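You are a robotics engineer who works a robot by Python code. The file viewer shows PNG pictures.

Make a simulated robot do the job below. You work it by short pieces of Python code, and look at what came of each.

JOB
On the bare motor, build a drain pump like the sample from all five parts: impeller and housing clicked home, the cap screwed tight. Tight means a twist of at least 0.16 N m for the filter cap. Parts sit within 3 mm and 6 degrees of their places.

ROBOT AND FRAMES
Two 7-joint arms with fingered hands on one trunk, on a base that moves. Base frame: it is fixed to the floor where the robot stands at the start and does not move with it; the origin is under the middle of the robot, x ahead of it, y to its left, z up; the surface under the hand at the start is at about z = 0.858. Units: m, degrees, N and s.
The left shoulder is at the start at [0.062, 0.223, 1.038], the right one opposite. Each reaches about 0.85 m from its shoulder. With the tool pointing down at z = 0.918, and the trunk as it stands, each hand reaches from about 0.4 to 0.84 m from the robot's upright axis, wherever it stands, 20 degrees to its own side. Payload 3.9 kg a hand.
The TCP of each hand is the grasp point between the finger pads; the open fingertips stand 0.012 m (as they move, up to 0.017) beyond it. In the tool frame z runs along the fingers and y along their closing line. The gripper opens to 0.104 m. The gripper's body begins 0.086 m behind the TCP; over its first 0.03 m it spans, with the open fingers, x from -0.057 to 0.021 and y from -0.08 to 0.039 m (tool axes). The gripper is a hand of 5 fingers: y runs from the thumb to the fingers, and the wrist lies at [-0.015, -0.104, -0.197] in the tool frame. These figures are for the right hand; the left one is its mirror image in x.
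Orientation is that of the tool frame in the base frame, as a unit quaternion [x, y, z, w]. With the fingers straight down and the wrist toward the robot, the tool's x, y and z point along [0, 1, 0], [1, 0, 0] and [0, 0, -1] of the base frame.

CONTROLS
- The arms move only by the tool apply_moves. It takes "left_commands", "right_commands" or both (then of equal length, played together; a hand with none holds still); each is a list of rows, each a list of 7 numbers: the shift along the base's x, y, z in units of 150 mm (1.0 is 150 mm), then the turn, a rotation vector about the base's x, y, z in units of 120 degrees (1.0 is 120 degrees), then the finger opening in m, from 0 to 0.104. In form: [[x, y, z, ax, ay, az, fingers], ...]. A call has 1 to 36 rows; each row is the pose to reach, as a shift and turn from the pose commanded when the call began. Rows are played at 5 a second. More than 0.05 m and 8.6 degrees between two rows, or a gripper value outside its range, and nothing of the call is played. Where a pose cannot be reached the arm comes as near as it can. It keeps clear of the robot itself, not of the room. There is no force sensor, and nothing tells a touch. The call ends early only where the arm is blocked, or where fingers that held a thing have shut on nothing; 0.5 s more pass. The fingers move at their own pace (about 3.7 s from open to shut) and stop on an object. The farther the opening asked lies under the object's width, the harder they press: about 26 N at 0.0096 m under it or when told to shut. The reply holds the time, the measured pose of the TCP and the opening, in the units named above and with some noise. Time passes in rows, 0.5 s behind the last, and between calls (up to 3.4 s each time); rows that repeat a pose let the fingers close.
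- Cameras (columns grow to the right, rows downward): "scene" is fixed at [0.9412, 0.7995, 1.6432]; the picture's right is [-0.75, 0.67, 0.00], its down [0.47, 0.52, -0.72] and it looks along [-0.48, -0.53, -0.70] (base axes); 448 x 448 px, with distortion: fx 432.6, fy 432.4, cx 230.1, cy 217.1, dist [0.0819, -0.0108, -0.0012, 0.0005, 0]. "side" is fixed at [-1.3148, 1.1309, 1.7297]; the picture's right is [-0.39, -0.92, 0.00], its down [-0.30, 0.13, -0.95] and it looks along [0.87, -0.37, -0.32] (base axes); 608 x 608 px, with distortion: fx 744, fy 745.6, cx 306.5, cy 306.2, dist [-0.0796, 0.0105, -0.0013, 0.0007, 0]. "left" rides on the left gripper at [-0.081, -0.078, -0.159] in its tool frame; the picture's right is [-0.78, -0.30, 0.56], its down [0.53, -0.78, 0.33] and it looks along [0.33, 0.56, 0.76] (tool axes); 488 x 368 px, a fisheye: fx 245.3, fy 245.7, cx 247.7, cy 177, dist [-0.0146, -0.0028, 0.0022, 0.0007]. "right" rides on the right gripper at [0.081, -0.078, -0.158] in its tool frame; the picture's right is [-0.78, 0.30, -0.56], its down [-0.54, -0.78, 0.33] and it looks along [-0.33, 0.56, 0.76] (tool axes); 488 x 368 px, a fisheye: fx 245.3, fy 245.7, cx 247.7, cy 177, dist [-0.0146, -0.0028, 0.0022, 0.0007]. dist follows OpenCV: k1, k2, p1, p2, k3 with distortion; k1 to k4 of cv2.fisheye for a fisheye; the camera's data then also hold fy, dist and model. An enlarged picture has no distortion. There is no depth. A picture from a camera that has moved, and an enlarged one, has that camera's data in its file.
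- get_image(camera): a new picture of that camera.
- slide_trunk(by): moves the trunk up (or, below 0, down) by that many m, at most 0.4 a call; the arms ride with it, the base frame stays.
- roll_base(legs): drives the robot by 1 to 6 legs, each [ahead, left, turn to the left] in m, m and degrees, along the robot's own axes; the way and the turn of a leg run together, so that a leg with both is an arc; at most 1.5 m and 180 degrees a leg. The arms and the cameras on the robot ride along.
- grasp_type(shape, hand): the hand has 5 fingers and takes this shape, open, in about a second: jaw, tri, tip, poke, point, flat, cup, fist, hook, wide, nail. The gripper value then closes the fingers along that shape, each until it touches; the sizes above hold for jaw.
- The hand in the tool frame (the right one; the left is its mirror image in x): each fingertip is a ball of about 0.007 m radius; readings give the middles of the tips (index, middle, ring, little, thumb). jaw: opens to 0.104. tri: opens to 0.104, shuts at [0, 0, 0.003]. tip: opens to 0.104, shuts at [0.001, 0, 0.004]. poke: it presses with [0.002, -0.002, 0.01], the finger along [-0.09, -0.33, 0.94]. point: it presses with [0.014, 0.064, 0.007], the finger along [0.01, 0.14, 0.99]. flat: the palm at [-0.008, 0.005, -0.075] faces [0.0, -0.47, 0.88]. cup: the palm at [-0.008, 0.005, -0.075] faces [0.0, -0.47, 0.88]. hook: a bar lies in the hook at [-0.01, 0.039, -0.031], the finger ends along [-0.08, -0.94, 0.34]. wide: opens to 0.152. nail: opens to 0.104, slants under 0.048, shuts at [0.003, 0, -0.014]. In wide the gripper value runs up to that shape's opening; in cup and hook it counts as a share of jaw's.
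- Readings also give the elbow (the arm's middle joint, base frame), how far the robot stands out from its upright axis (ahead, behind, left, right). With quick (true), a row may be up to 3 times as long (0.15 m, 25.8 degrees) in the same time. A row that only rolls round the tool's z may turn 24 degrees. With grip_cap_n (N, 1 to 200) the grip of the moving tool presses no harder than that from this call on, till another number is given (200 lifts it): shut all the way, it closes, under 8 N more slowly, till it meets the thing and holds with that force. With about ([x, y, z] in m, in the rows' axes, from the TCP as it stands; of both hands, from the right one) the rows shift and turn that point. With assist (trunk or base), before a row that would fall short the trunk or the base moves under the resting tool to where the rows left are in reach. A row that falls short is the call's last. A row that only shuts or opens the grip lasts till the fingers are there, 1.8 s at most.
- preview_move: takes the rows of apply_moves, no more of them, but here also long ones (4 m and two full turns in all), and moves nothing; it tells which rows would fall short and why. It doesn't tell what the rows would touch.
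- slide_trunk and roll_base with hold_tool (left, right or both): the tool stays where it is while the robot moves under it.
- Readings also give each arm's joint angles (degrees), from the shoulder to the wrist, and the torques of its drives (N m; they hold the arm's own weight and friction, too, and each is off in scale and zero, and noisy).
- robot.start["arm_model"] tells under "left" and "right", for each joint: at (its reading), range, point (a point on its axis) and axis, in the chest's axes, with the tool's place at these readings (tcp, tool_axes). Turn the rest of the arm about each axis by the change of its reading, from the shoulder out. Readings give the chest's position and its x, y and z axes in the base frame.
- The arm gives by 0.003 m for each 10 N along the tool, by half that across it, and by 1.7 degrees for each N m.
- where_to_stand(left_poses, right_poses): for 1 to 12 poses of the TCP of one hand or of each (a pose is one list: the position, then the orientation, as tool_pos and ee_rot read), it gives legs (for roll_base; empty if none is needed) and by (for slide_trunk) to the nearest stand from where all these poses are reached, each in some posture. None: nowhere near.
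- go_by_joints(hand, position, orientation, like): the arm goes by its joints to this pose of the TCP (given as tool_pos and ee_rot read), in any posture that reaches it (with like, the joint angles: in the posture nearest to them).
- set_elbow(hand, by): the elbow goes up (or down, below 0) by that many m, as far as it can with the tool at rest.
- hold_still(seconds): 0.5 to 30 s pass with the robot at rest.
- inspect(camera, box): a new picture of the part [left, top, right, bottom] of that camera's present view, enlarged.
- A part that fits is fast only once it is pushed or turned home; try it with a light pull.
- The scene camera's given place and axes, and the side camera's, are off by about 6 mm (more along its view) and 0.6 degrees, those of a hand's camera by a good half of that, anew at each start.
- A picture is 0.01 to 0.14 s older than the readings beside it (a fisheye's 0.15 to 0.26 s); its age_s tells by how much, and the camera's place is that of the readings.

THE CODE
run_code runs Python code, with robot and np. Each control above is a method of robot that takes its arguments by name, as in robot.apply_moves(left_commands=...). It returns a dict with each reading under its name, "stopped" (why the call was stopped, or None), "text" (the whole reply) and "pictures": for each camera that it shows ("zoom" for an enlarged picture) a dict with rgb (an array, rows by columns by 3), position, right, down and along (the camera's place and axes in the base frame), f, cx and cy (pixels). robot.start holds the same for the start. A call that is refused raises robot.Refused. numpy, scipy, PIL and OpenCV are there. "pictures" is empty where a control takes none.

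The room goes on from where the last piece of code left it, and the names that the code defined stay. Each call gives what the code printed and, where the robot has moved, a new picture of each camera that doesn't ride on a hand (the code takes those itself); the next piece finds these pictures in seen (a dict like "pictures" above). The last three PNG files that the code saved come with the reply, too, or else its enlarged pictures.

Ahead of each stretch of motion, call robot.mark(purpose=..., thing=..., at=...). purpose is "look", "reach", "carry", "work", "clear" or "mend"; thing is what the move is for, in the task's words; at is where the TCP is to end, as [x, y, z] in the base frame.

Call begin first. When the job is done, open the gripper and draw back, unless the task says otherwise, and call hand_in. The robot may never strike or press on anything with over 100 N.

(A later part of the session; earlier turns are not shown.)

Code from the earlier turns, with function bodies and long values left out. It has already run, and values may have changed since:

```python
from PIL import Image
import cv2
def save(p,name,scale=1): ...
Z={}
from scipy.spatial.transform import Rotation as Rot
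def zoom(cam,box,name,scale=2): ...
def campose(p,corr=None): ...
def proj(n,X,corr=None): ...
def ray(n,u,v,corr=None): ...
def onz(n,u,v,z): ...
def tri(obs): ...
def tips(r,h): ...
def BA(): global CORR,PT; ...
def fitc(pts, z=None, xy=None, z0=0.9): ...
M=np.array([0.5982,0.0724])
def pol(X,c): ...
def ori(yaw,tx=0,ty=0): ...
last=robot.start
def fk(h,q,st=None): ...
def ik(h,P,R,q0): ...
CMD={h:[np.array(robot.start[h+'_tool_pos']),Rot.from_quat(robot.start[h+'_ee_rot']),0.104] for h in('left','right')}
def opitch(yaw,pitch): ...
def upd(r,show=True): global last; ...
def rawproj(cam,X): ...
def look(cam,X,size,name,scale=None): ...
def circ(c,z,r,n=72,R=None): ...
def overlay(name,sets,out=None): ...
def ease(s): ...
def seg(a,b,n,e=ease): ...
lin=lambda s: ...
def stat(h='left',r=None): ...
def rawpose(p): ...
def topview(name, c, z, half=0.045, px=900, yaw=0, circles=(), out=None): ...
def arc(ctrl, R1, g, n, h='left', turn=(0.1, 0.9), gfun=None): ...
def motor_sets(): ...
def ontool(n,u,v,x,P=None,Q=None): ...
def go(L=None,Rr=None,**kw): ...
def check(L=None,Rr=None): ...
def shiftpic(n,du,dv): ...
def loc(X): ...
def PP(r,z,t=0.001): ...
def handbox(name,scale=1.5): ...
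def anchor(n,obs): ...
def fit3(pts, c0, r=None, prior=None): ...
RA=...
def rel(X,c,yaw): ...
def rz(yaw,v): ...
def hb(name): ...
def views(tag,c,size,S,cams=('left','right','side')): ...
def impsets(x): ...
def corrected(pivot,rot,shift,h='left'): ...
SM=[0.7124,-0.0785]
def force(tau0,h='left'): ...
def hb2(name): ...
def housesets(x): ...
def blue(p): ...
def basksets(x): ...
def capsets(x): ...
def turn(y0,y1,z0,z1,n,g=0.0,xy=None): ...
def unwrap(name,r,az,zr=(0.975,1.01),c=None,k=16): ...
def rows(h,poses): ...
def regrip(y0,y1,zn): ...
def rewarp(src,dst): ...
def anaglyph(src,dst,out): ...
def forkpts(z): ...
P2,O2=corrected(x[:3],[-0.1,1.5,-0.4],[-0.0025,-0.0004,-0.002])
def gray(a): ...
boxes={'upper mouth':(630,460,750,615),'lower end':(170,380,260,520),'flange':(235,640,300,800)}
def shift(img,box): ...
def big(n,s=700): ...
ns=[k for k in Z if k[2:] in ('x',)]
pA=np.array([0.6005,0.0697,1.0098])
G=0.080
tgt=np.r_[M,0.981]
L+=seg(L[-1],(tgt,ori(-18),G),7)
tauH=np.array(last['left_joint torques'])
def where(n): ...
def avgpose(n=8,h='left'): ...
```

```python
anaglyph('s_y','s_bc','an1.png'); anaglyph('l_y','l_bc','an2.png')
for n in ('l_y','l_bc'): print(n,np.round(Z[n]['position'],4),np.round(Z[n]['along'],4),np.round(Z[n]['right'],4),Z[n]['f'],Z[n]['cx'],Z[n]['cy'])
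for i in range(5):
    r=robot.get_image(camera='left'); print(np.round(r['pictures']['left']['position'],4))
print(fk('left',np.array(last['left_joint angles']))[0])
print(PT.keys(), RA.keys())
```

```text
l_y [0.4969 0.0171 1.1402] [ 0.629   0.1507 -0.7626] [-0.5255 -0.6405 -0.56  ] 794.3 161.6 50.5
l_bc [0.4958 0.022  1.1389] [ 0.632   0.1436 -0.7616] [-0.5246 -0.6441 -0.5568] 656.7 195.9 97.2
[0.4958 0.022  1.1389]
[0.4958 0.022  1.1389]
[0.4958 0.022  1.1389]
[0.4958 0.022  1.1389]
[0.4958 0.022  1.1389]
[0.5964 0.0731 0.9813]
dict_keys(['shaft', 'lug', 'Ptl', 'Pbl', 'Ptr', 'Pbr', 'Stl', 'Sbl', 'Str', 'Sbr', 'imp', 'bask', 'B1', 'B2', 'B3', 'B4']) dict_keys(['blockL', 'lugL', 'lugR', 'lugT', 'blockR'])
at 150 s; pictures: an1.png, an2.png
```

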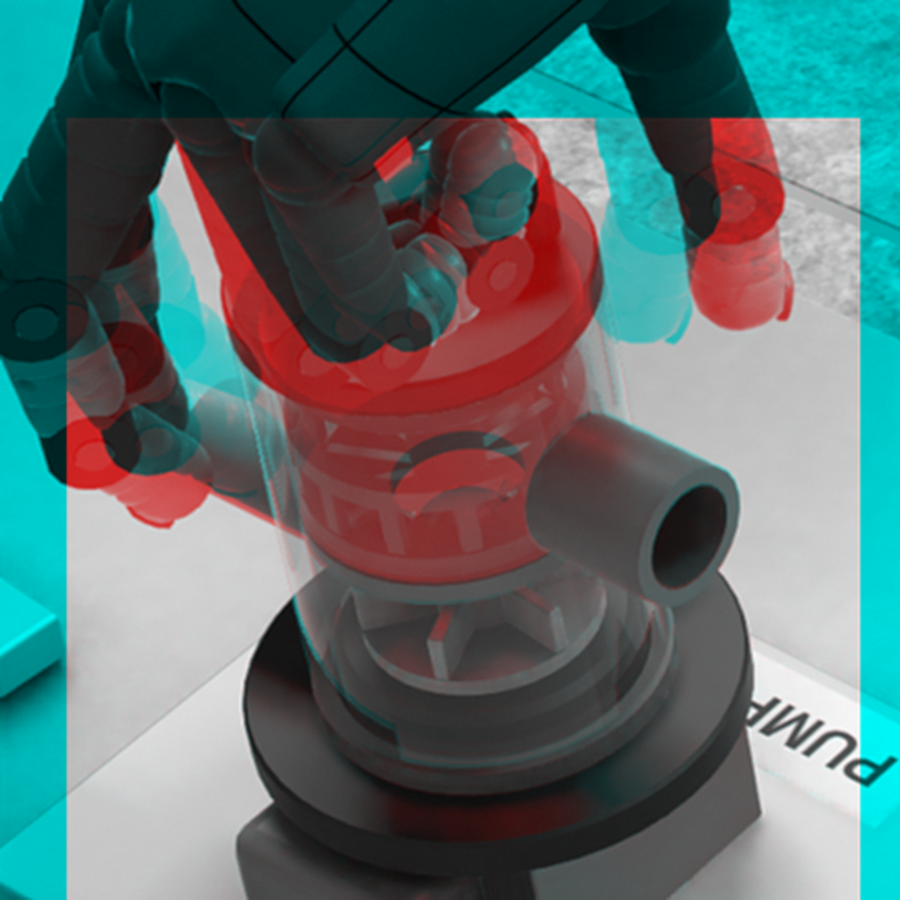

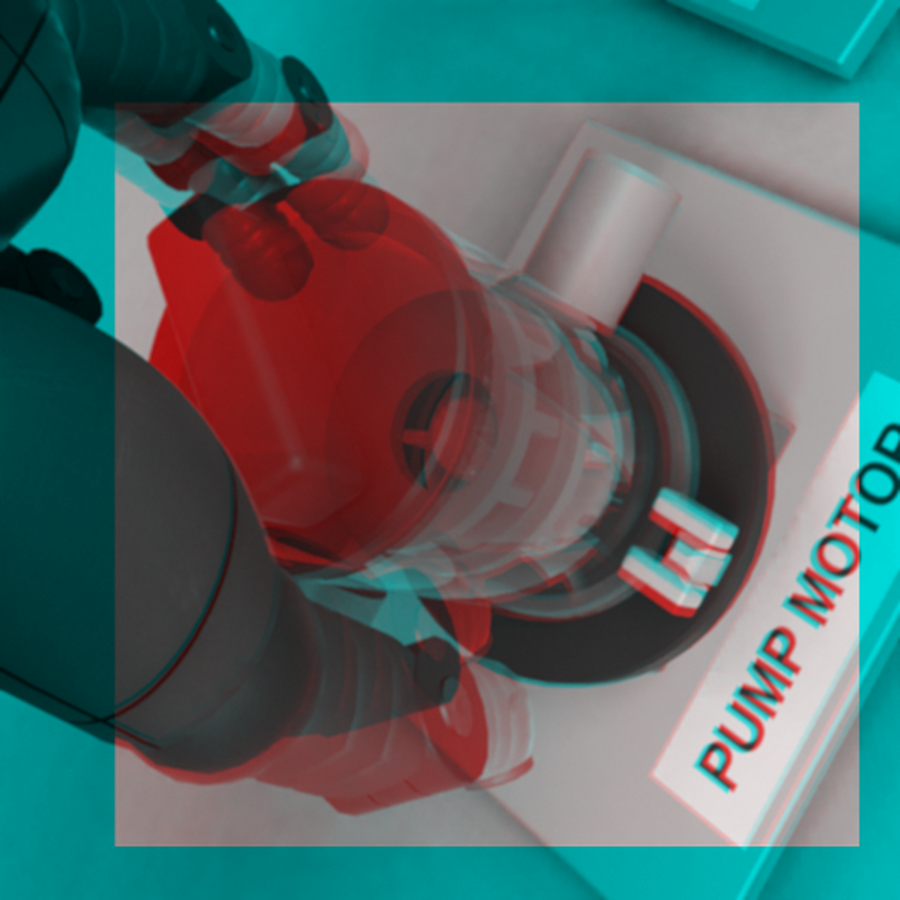

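```python
pH=np.r_[M+[0.0008,-0.0012],0.981]
robot.mark(purpose='mend',thing='housing',at=pH.tolist())
go([(pH,ori(-18),0.062),(pH,ori(-18),0.0)],grip_cap_n=20)
force(tauH)
views('bd',np.r_[M,.96],0.15,[],cams=('scene','right','left')); where('s_bd')
```

```text
** left joints allow a turn about the tool's z of [110.0, -120.0]
t 152.4 left pos [0.5981 0.073  0.9812] err mm [-0.9  1.8  0.2] rot err [ 0.09  0.07 -0.3 ] grip 0.0486
 tips tool [[-0.0083, 0.0318, 0.0037], [0.0087, 0.0324, 0.0042], [-0.0002, -0.0343, 0.0024]]
 tips base [[0.6257, 0.0551, 0.9774], [0.6316, 0.0711, 0.977], [0.5655, 0.0836, 0.9789]]
 q [128.0, 29.6, -103.6, 90.3, 88.0, -63.0, 45.9] tau [17.85, -1.57, 7.48, -3.41, -0.53, 0.61, 0.14]
force by hand [-0.3  0.1  1.1] dtau [ 1.1  -0.01  0.13  0.16 -0.05  0.05  0.03]
s_bd [(array([ 0.34, -0.75]), 0.88), (array([4.69, 1.51]), 0.47), (array([0.  , 0.08]), 1.0)]
at 152 s; pictures: scene, side, s_bd.png, r_bd.png, l_bd.png
```

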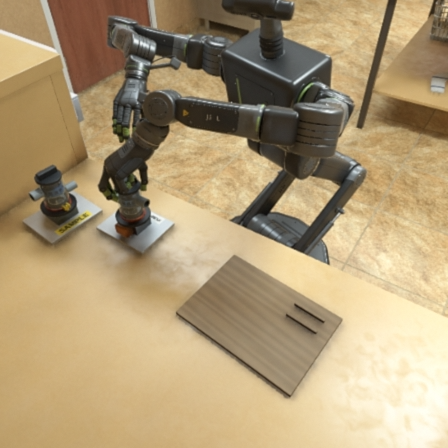

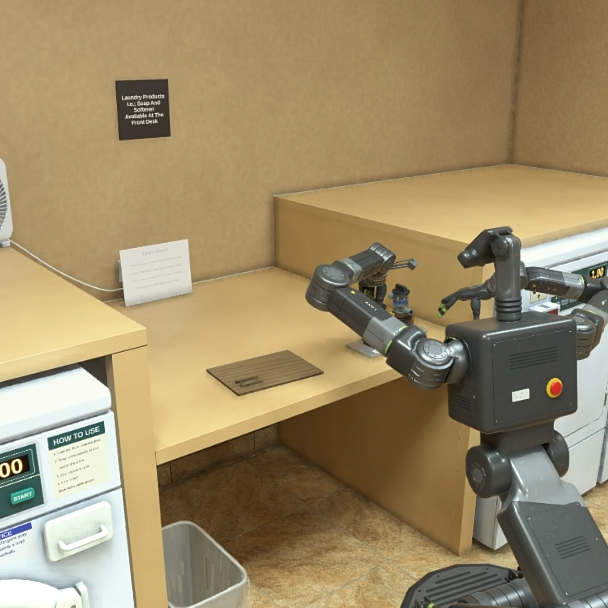

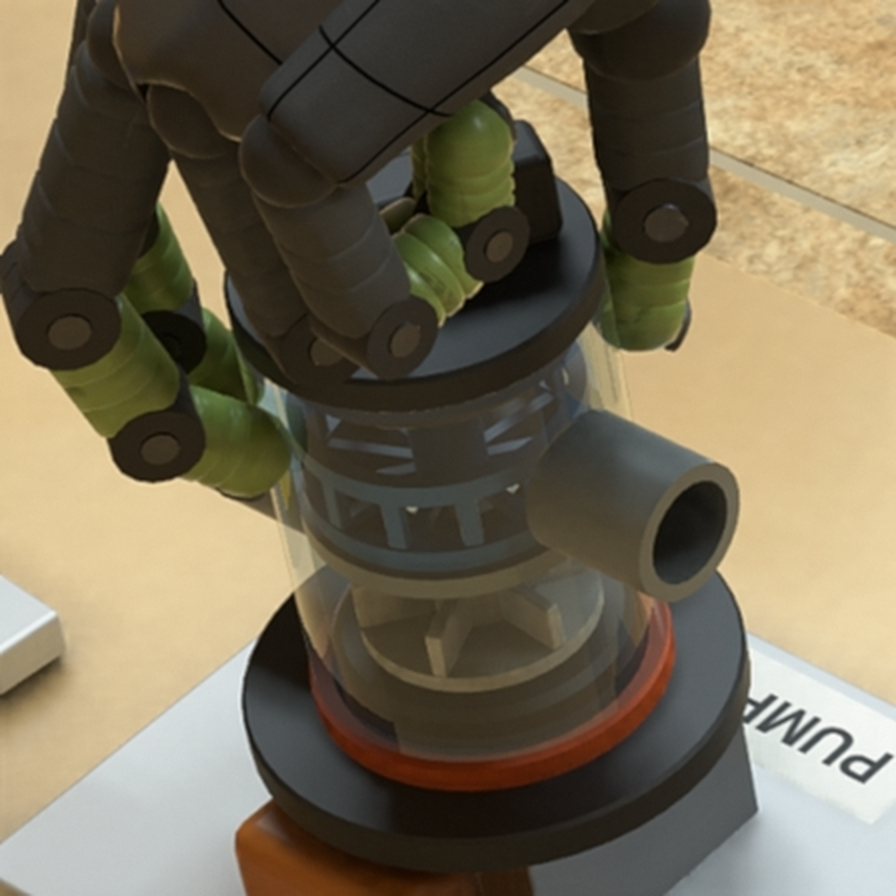

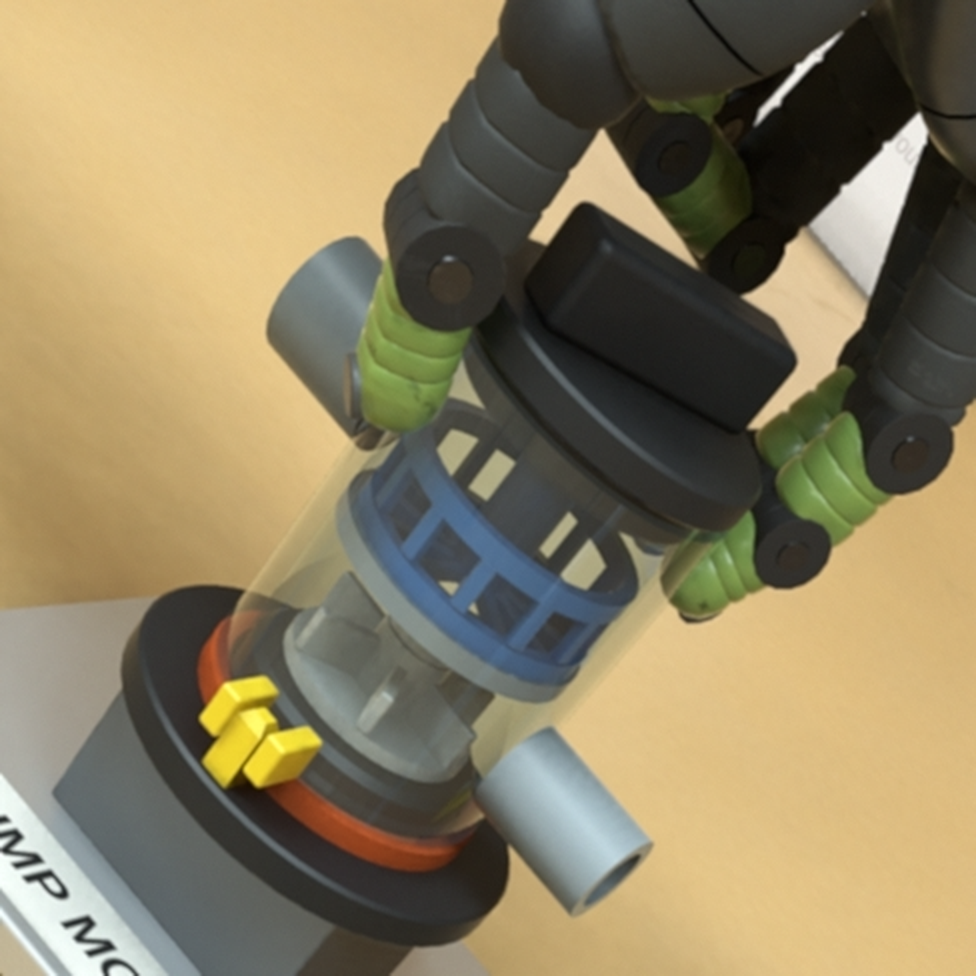

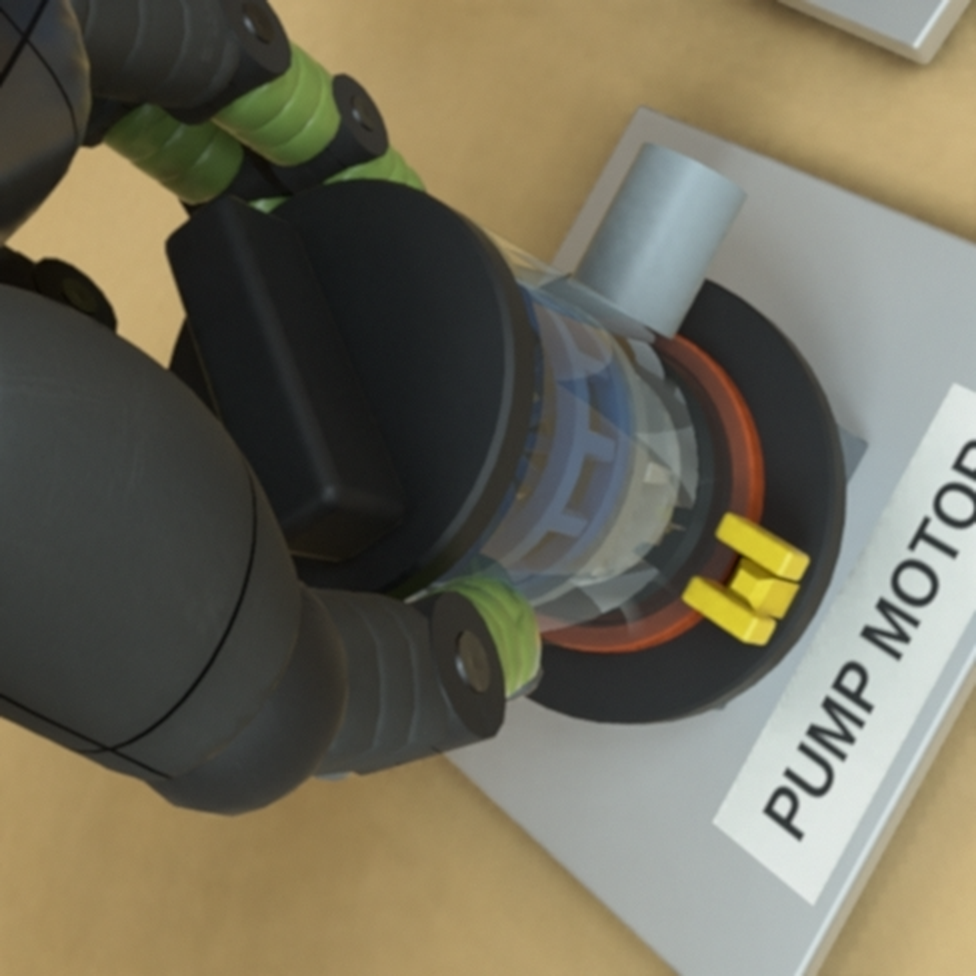

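```python
tgt=pH+[0.0003,0,-0.010]
robot.mark(purpose='work',thing='housing',at=tgt.tolist())
go(seg((pH,ori(-18),0.0),(tgt,ori(-18),0.0),5))
force(tauH)
views('be',np.r_[M,.96],0.15,[],cams=('scene','right','left')); where('s_be')
```

```text
** left joints allow a turn about the tool's z of [110.0, -120.0]
t 153.8 left pos [0.6    0.0728 0.9782] err mm [0.7 1.6 7.2] rot err [-0.28 -0.2  -0.23] grip 0.0486
 tips tool [[-0.0083, 0.0318, 0.0037], [0.0091, 0.0331, 0.0028], [-0.0002, -0.0343, 0.0024]]
 tips base [[0.6276, 0.055, 0.9747], [0.6343, 0.0711, 0.9755], [0.5674, 0.0833, 0.9756]]
 q [127.3, 29.5, -103.5, 90.1, 87.5, -62.5, 46.0] tau [10.22, -2.35, 2.84, -2.19, -0.15, -0.02, 0.0]
force by hand [  2.7  -1.  -12.4] dtau [-6.53 -0.79 -4.51  1.38  0.33 -0.58 -0.11]
s_be [(array([0.17, 0.  ]), 0.91), (array([4.69, 2.76]), 0.46), (array([0.  , 0.08]), 1.0)]
at 154 s; pictures: scene, side, s_be.png, r_be.png, l_be.png
```

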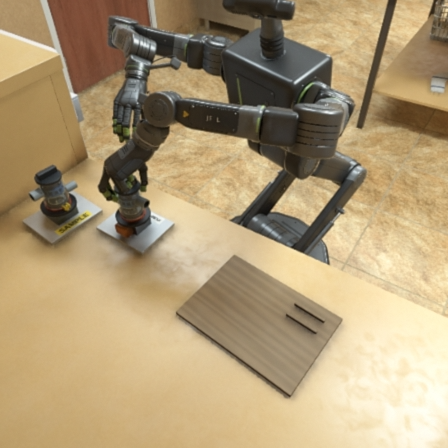

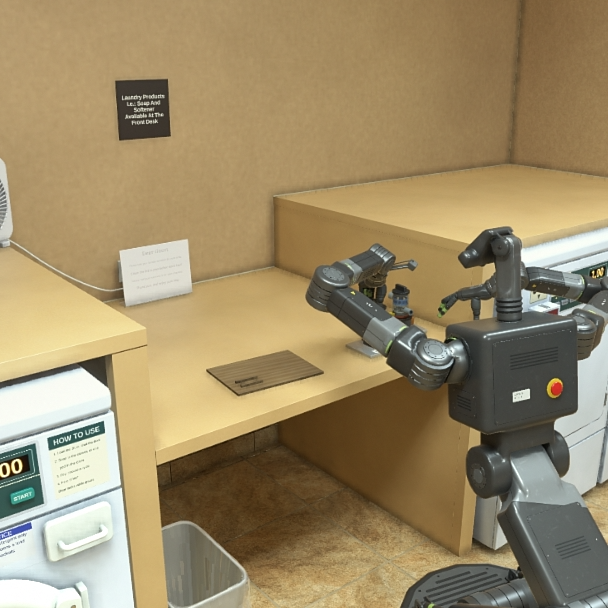

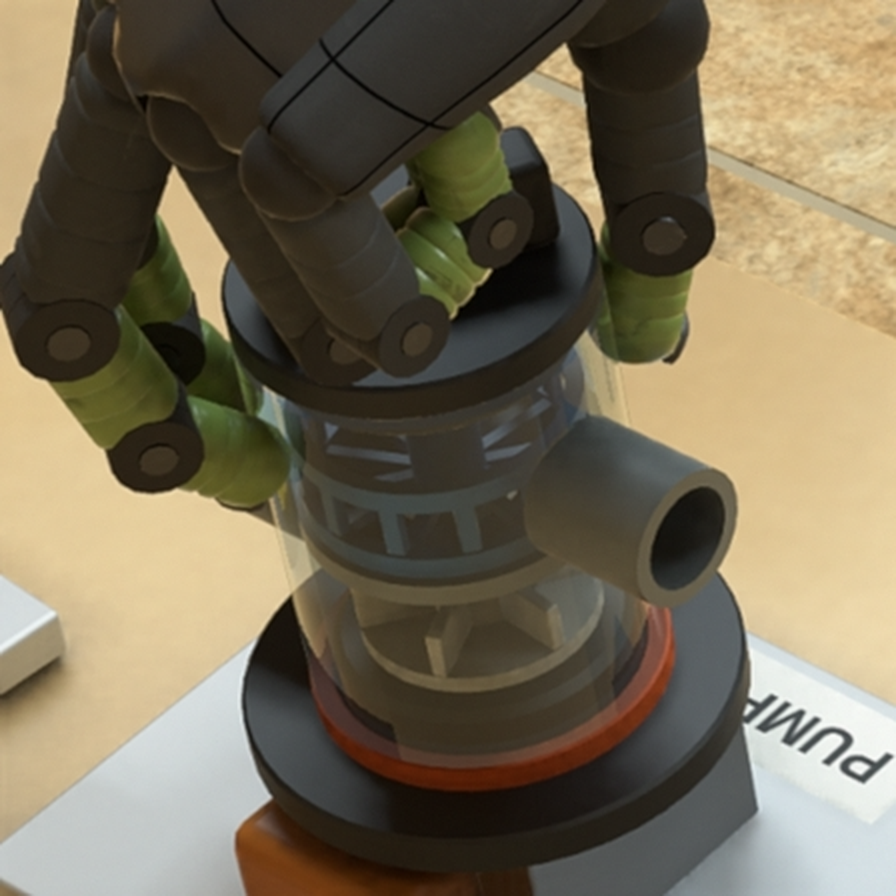

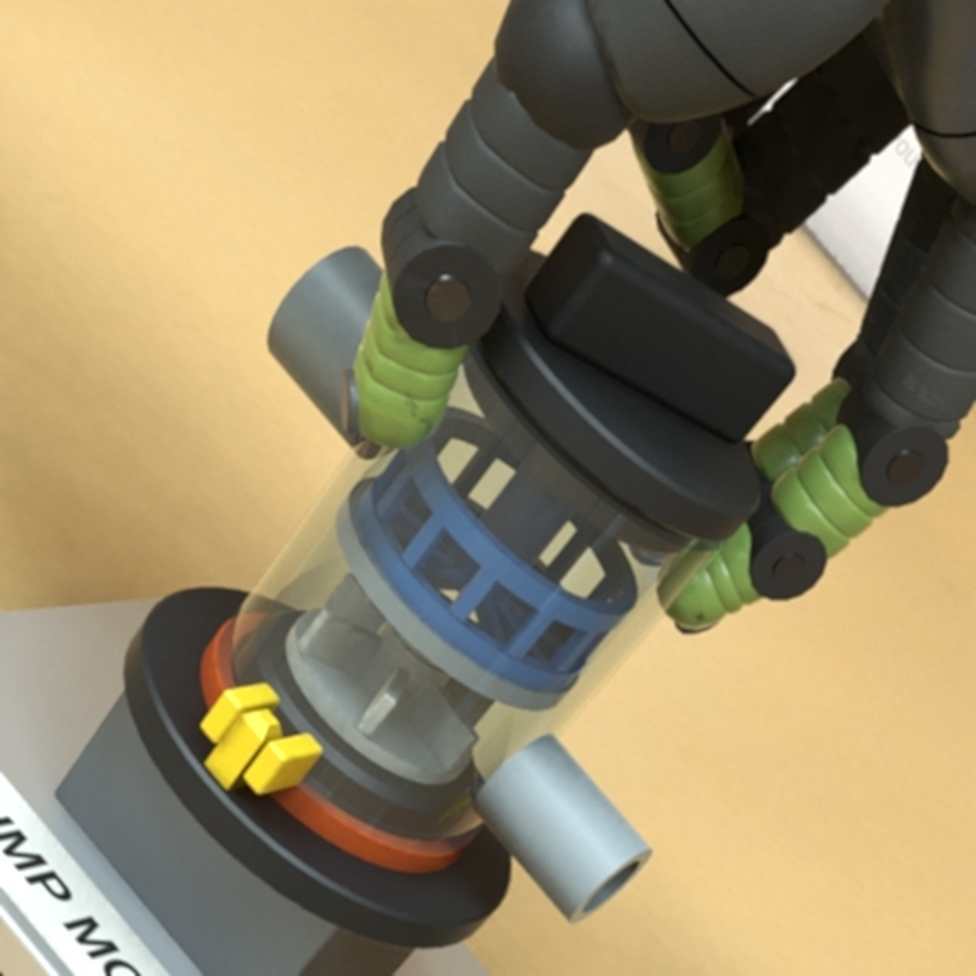

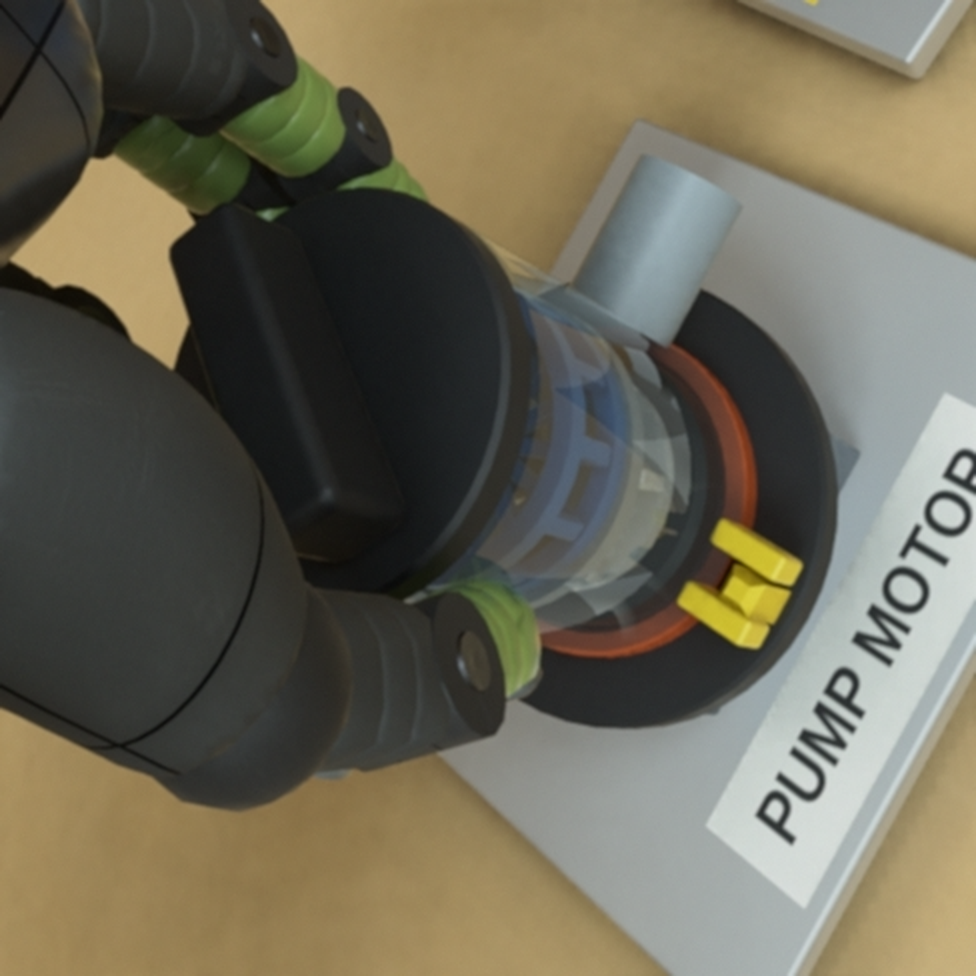

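```python
def samebox(ref,name):
    a=Z[ref]; w=448*432.6/a['f']
    # search the box that gives the same intrinsics
    print(ref,a['f'],a['cx'],a['cy'])
def fine(a,b,bx):
    A=gray(rewarp(a,'s_ba')); B=gray(rewarp(b,'s_ba'))
    def e(I):
        I=np.log(cv2.GaussianBlur(I,(0,0),1.0)+8); return np.hypot(cv2.Sobel(I,cv2.CV_32F,1,0),cv2.Sobel(I,cv2.CV_32F,0,1))
    A=e(A);B=e(B); out=[]
    for box in bx:
        x0,y0,x1,y1=[int(v/2) for v in box]; m=8; up=8
        T=cv2.resize(A[y0:y1,x0:x1],None,fx=up,fy=up,interpolation=cv2.INTER_CUBIC); S=cv2.resize(B[y0-m:y1+m,x0-m:x1+m],None,fx=up,fy=up,interpolation=cv2.INTER_CUBIC)
        r=cv2.matchTemplate(S,T,cv2.TM_CCOEFF_NORMED); _,mx,_,loc=cv2.minMaxLoc(r)
        out.append((np.round((np.array(loc)/up-m)*2/5.97,2).tolist(),round(mx,2)))
    print(a,b,out)
BX=[(630,460,750,560),(380,570,560,610),(235,640,300,760)]
for a,b in (('s_z','s_be'),('s_aa','s_be'),('s_z','s_aa'),('s_am','s_be'),('s_am','s_z'),('s_am','s_ba'),('s_am','s_az'),('s_z','s_bd')): fine(a,b,BX)
anaglyph('s_z','s_be','an.png')
```

```text
s_z s_be [([0.17, -0.13], 0.96), ([-0.04, -0.13], 0.88), ([0.0, 0.0], 1.0)]
s_aa s_be [([0.13, -0.08], 0.98), ([-0.08, -0.13], 0.88), ([0.0, 0.0], 1.0)]
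s_z s_aa [([0.0, 0.0], 0.99), ([0.0, 0.0], 1.0), ([0.0, 0.0], 1.0)]
s_am s_be [([0.21, -0.04], 0.94), ([0.08, 0.08], 0.91), ([0.04, 0.13], 1.0)]
s_am s_z [([0.04, 0.04], 0.86), ([0.13, 0.21], 0.91), ([0.0, 0.13], 1.0)]
s_am s_ba [([0.63, 0.46], 0.99), ([0.25, 0.67], 0.92), ([0.04, 0.13], 0.99)]
s_am s_az [([0.46, -0.5], 0.99), ([-0.04, -0.04], 0.96), ([0.04, 0.17], 0.98)]
s_z s_bd [([0.54, -1.13], 0.96), ([0.38, -1.21], 0.86), ([0.0, 0.0], 0.99)]
at 154 s; pictures: an.png
```

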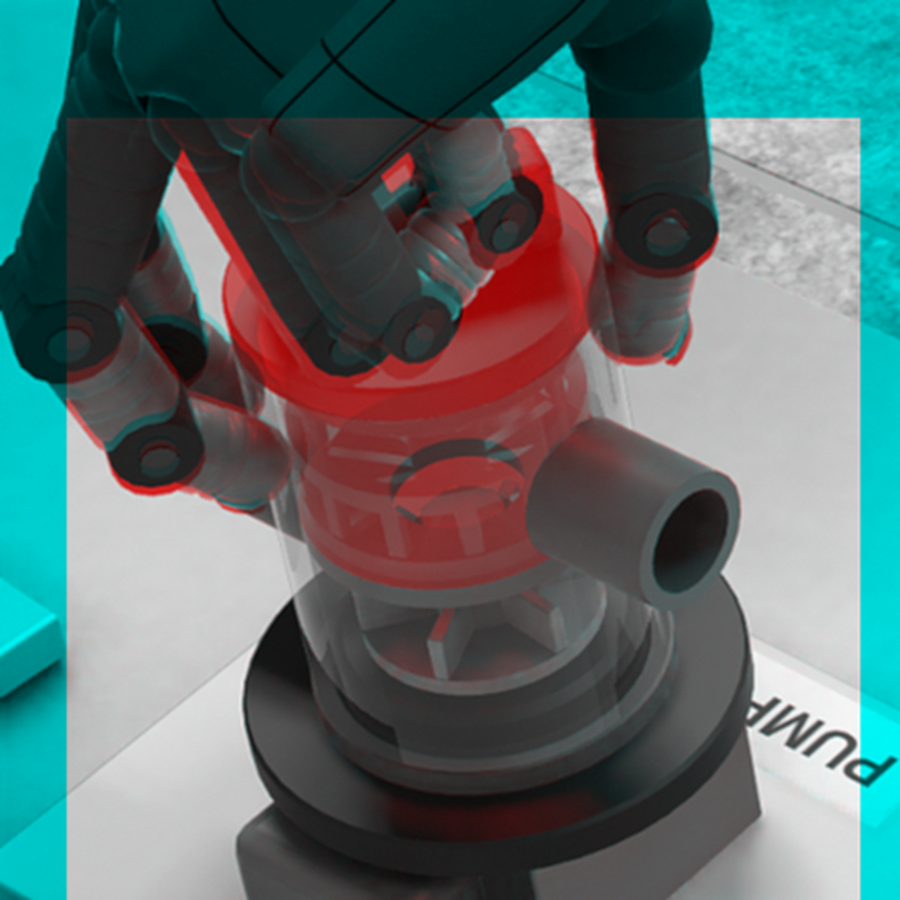

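```python
p0=CMD['left'][0].copy(); tgt=p0+[-0.0006,0.0002,-0.0045]
robot.mark(purpose='work',thing='housing',at=tgt.tolist())
go(seg((p0,ori(-18),0.0),(tgt,ori(-18),0.0),3))
force(tauH)
views('bf',np.r_[M,.96],0.15,[],cams=('scene',)); where('s_bf'); fine('s_be','s_bf',BX); fine('s_z','s_bf',BX)
```

```text
** left joints allow a turn about the tool's z of [110.0, -120.0]
t 154.5 left pos [0.5999 0.0726 0.9777] err mm [ 1.2  1.2 11.2] rot err [-0.37 -0.27 -0.3 ] grip 0.0492
 tips tool [[-0.0083, 0.0318, 0.0037], [0.0091, 0.0331, 0.0028], [-0.0002, -0.0343, 0.0024]]
 tips base [[0.6275, 0.0547, 0.9742], [0.6342, 0.0708, 0.9751], [0.5673, 0.0832, 0.9751]]
 q [127.2, 29.6, -103.5, 90.3, 87.0, -62.3, 46.3] tau [6.63, -3.82, 0.93, -0.45, 0.51, -0.38, -0.04]
force by hand [  1.5  -2.4 -18.7] dtau [-10.12  -2.26  -6.42   3.12   0.99  -0.94  -0.15]
s_bf [(array([0.17, 0.  ]), 0.91), (array([4.69, 2.76]), 0.46), (array([0.  , 0.08]), 1.0)]
s_be s_bf [([0.0, 0.0], 1.0), ([0.0, 0.0], 1.0), ([0.0, 0.0], 1.0)]
s_z s_bf [([0.17, -0.13], 0.96), ([-0.04, -0.13], 0.87), ([0.0, 0.0], 1.0)]
at 155 s; pictures: scene, side, s_bf.png
```

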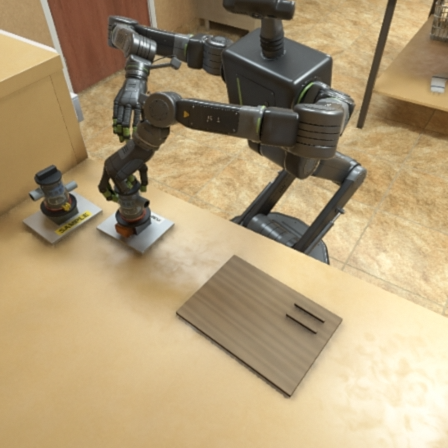

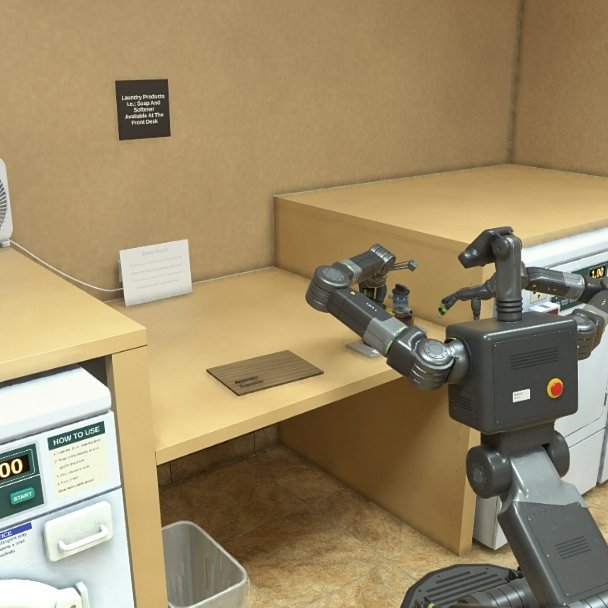

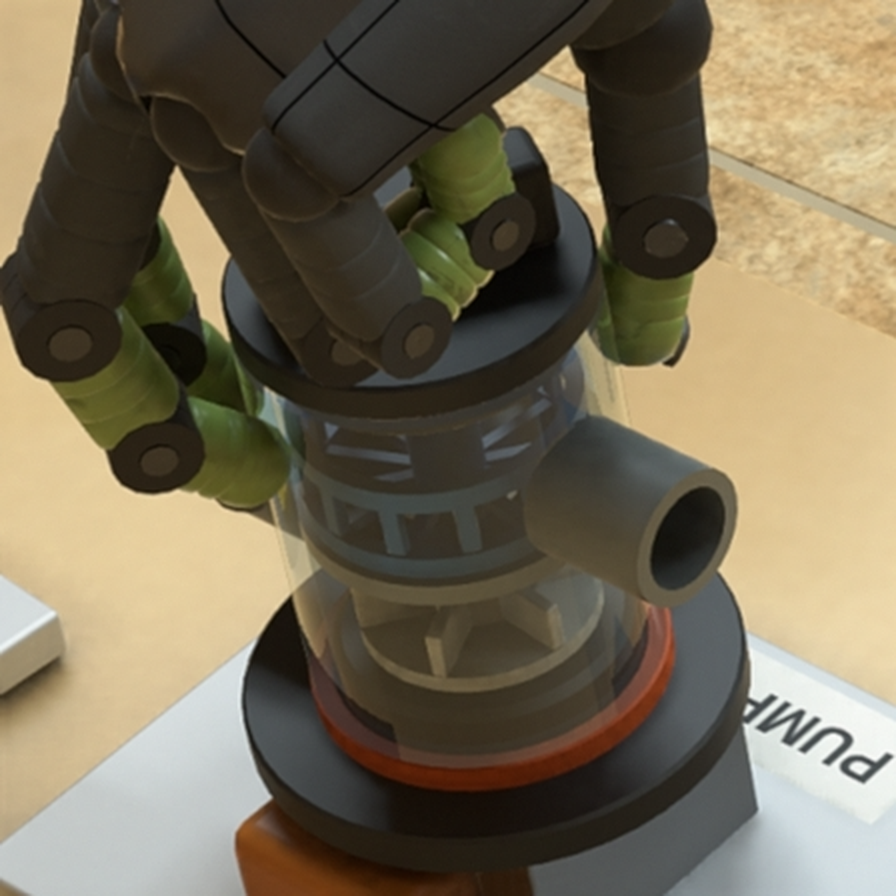

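```python
p0=CMD['left'][0].copy(); tgt=np.r_[M+[0.0012,-0.0010],0.9812]
robot.mark(purpose='work',thing='housing',at=tgt.tolist())
go(seg((p0,ori(-18),0.0),(tgt,ori(-18),0.0),5),grip_cap_n=10)
force(tauH)
views('bg',np.r_[M,.96],0.15,[],cams=('scene','right','left')); where('s_bg'); fine('s_be','s_bg',BX)
```

```text
** left joints allow a turn about the tool's z of [100.0, -120.0]
t 156.4 left pos [0.5991 0.0725 0.9829] err mm [-0.3  1.1  1.7] rot err [ 0.09  0.07 -0.14] grip 0.0514
 tips tool [[-0.0083, 0.0318, 0.0037], [0.0089, 0.0319, 0.0038], [0.0, -0.0351, 0.0029]]
 tips base [[0.6267, 0.0547, 0.9791], [0.6322, 0.071, 0.9791], [0.5657, 0.0834, 0.9801]]
 q [127.6, 29.5, -102.9, 90.1, 87.7, -63.4, 45.7] tau [18.2, -1.65, 7.83, -3.73, -0.48, 0.6, 0.09]
force by hand [-0.8  0.4  2. ] dtau [ 1.45 -0.09  0.48 -0.16  0.    0.04 -0.02]
s_bg [(array([ 0.67, -1.01]), 0.87), (array([4.69, 1.09]), 0.46), (array([0.08, 0.17]), 1.0)]
s_be s_bg [([0.59, -1.09], 0.99), ([0.34, -1.34], 0.95), ([0.0, 0.08], 0.98)]
at 156 s; pictures: scene, side, s_bg.png, r_bg.png, l_bg.png
```

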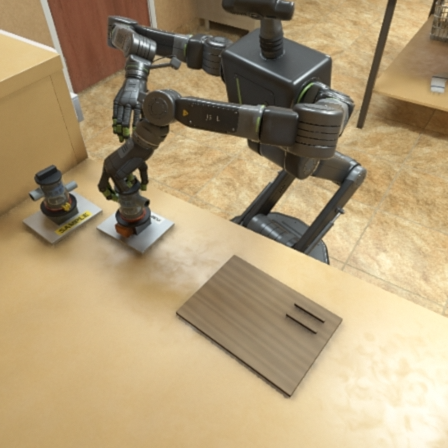

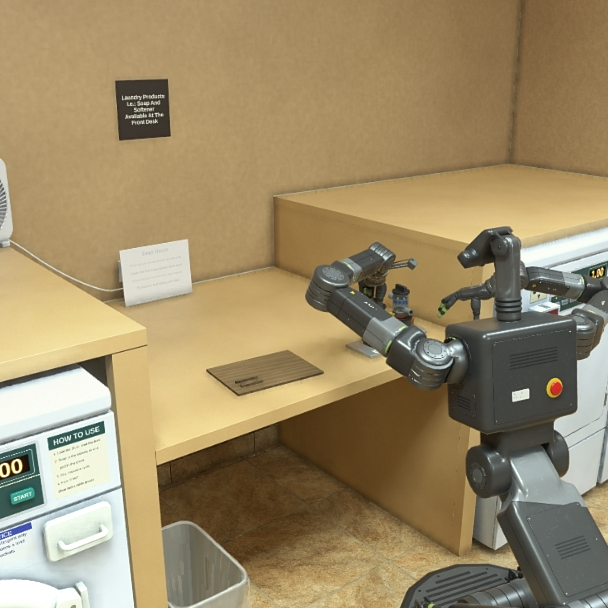

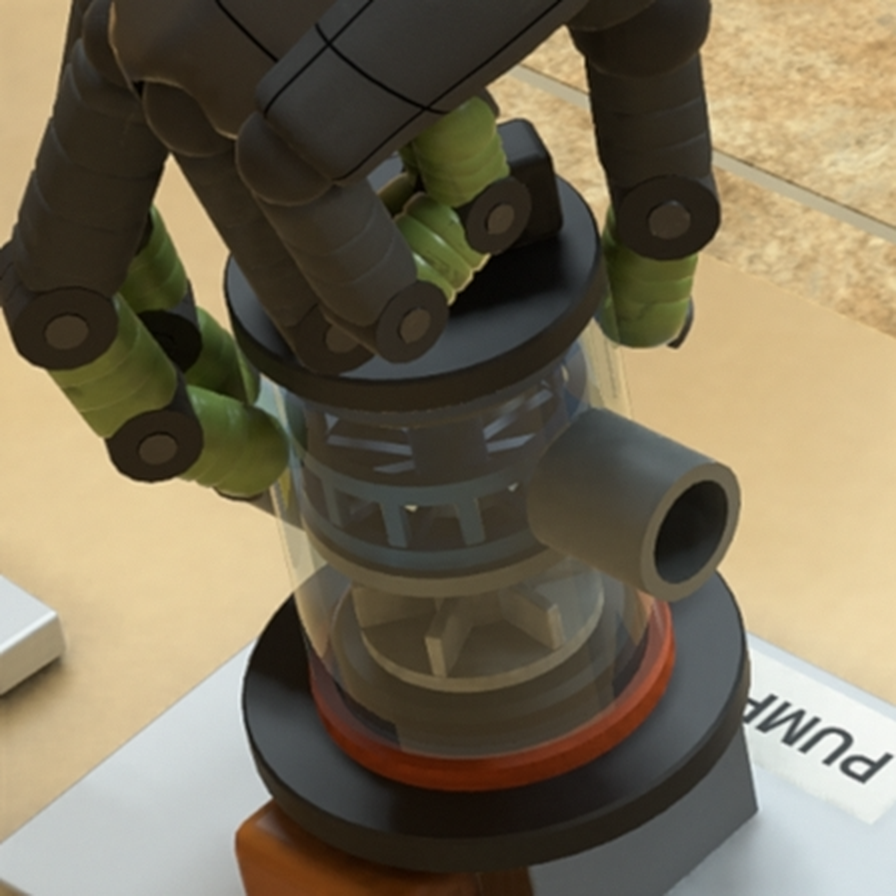

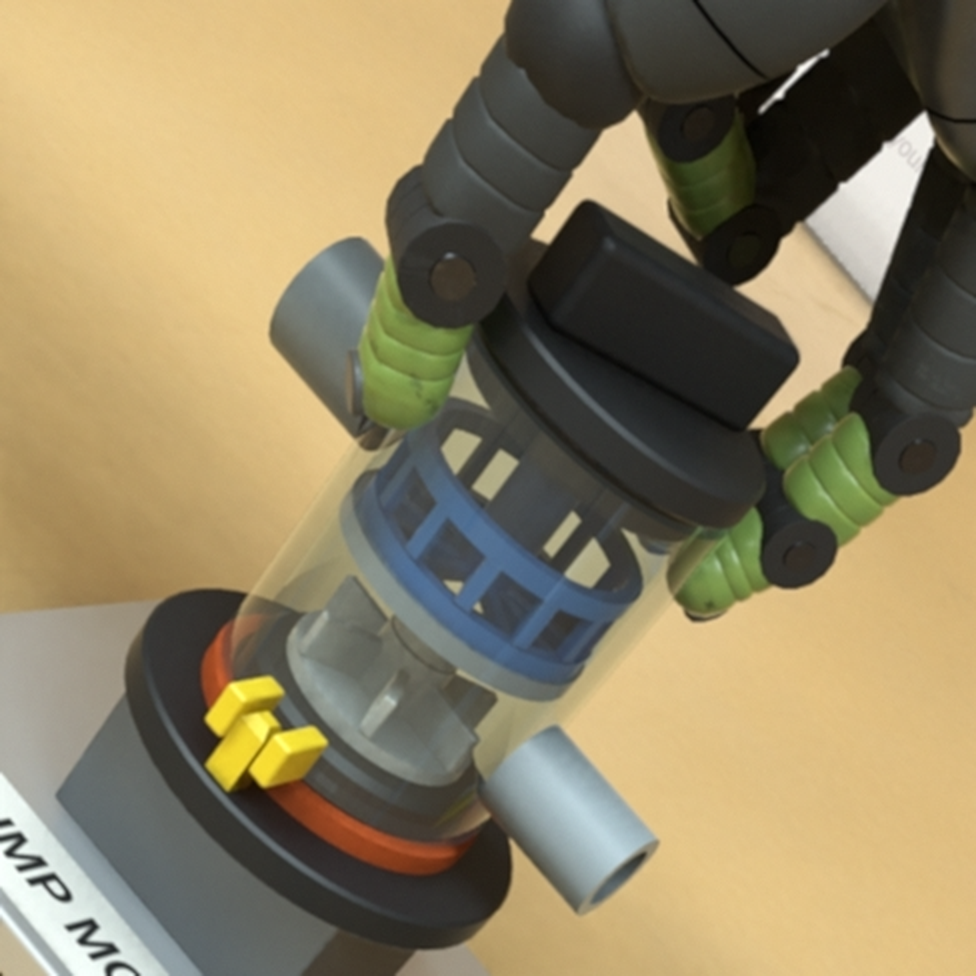

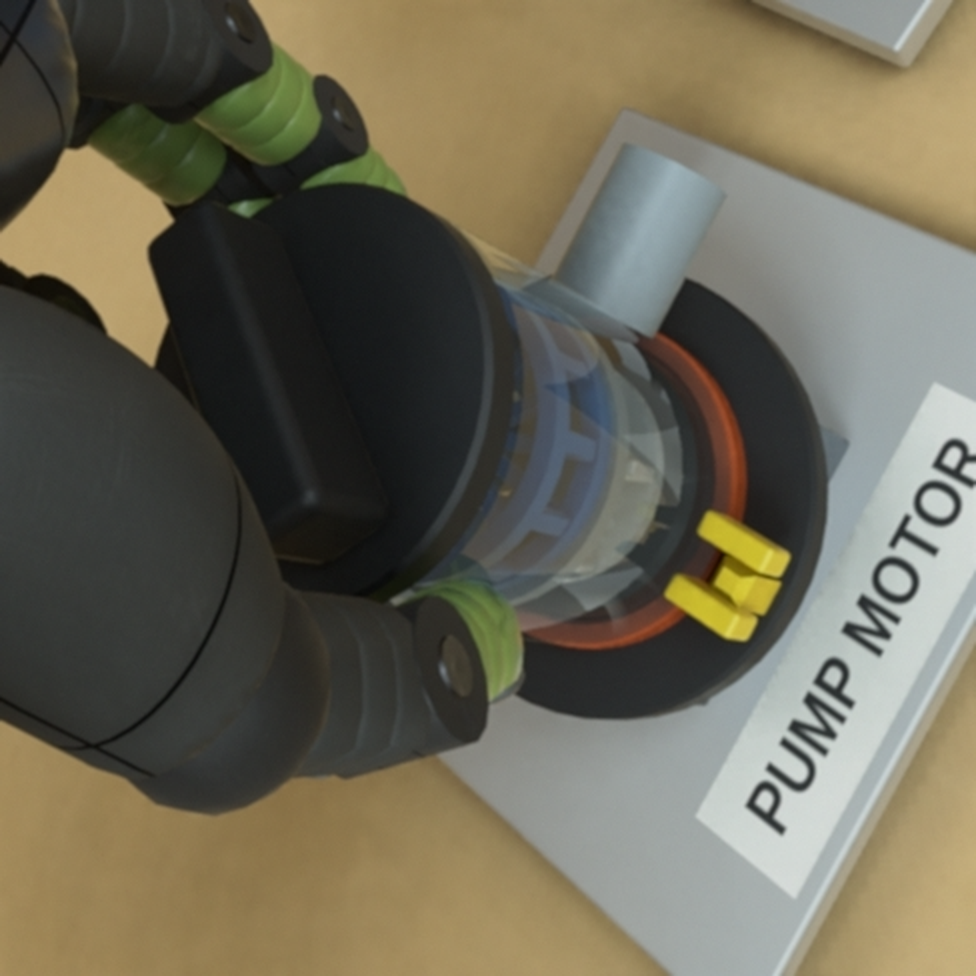

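```python
SB=[(330,720,420,790),(560,700,660,780),(640,610,690,700),(235,640,300,760)]
for a,b in (('s_bc','s_ba'),('s_bc','s_be'),('s_bc','s_bg'),('s_x','s_z'),('s_x','s_bc')):
    A=rewarp(a,'s_ba').astype(np.float32); B=rewarp(b,'s_ba').astype(np.float32); out=[]
    for j,box in enumerate(SB):
        x0,y0,x1,y1=[int(v/2) for v in box]; m=5; up=8
        T=cv2.resize(A[y0:y1,x0:x1,0],None,fx=up,fy=up,interpolation=cv2.INTER_CUBIC); S=cv2.resize(B[y0-m:y1+m,x0-m:x1+m,0],None,fx=up,fy=up,interpolation=cv2.INTER_CUBIC)
        r=cv2.matchTemplate(S,T,cv2.TM_CCOEFF_NORMED); _,mx,_,loc=cv2.minMaxLoc(r)
        out.append((np.round((np.array(loc)/up-m)*2/5.97,2).tolist(),round(mx,2)))
    print(a,b,out)
look('scene',np.r_[SM,.95],0.13,'s_smp2'); look('right',np.r_[SM,.95],0.15,'r_smp2'); look('left',np.r_[SM,.95],0.15,'l_smp2')
```

```text
s_bc s_ba [([0.17, 0.13], 0.99), ([0.0, 0.08], 0.99), ([0.0, 0.29], 0.95), ([0.0, 0.0], 1.0)]
s_bc s_be [([0.08, 0.04], 0.99), ([0.0, 0.0], 0.99), ([0.0, 0.08], 0.98), ([0.0, -0.04], 1.0)]
s_bc s_bg [([0.29, 0.08], 0.97), ([0.0, 0.0], 1.0), ([0.0, 0.04], 0.98), ([0.0, 0.0], 1.0)]
s_x s_z [([0.21, 0.29], 0.87), ([1.63, -0.88], 0.8), ([0.29, 0.46], 0.9), ([0.0, 0.08], 0.93)]
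s_x s_bc [([-0.04, -0.08], 0.82), ([1.05, -0.63], 0.86), ([0.46, 0.34], 0.88), ([0.0, 0.0], 0.94)]
at 156 s; pictures: s_smp2.png, r_smp2.png, l_smp2.png
```

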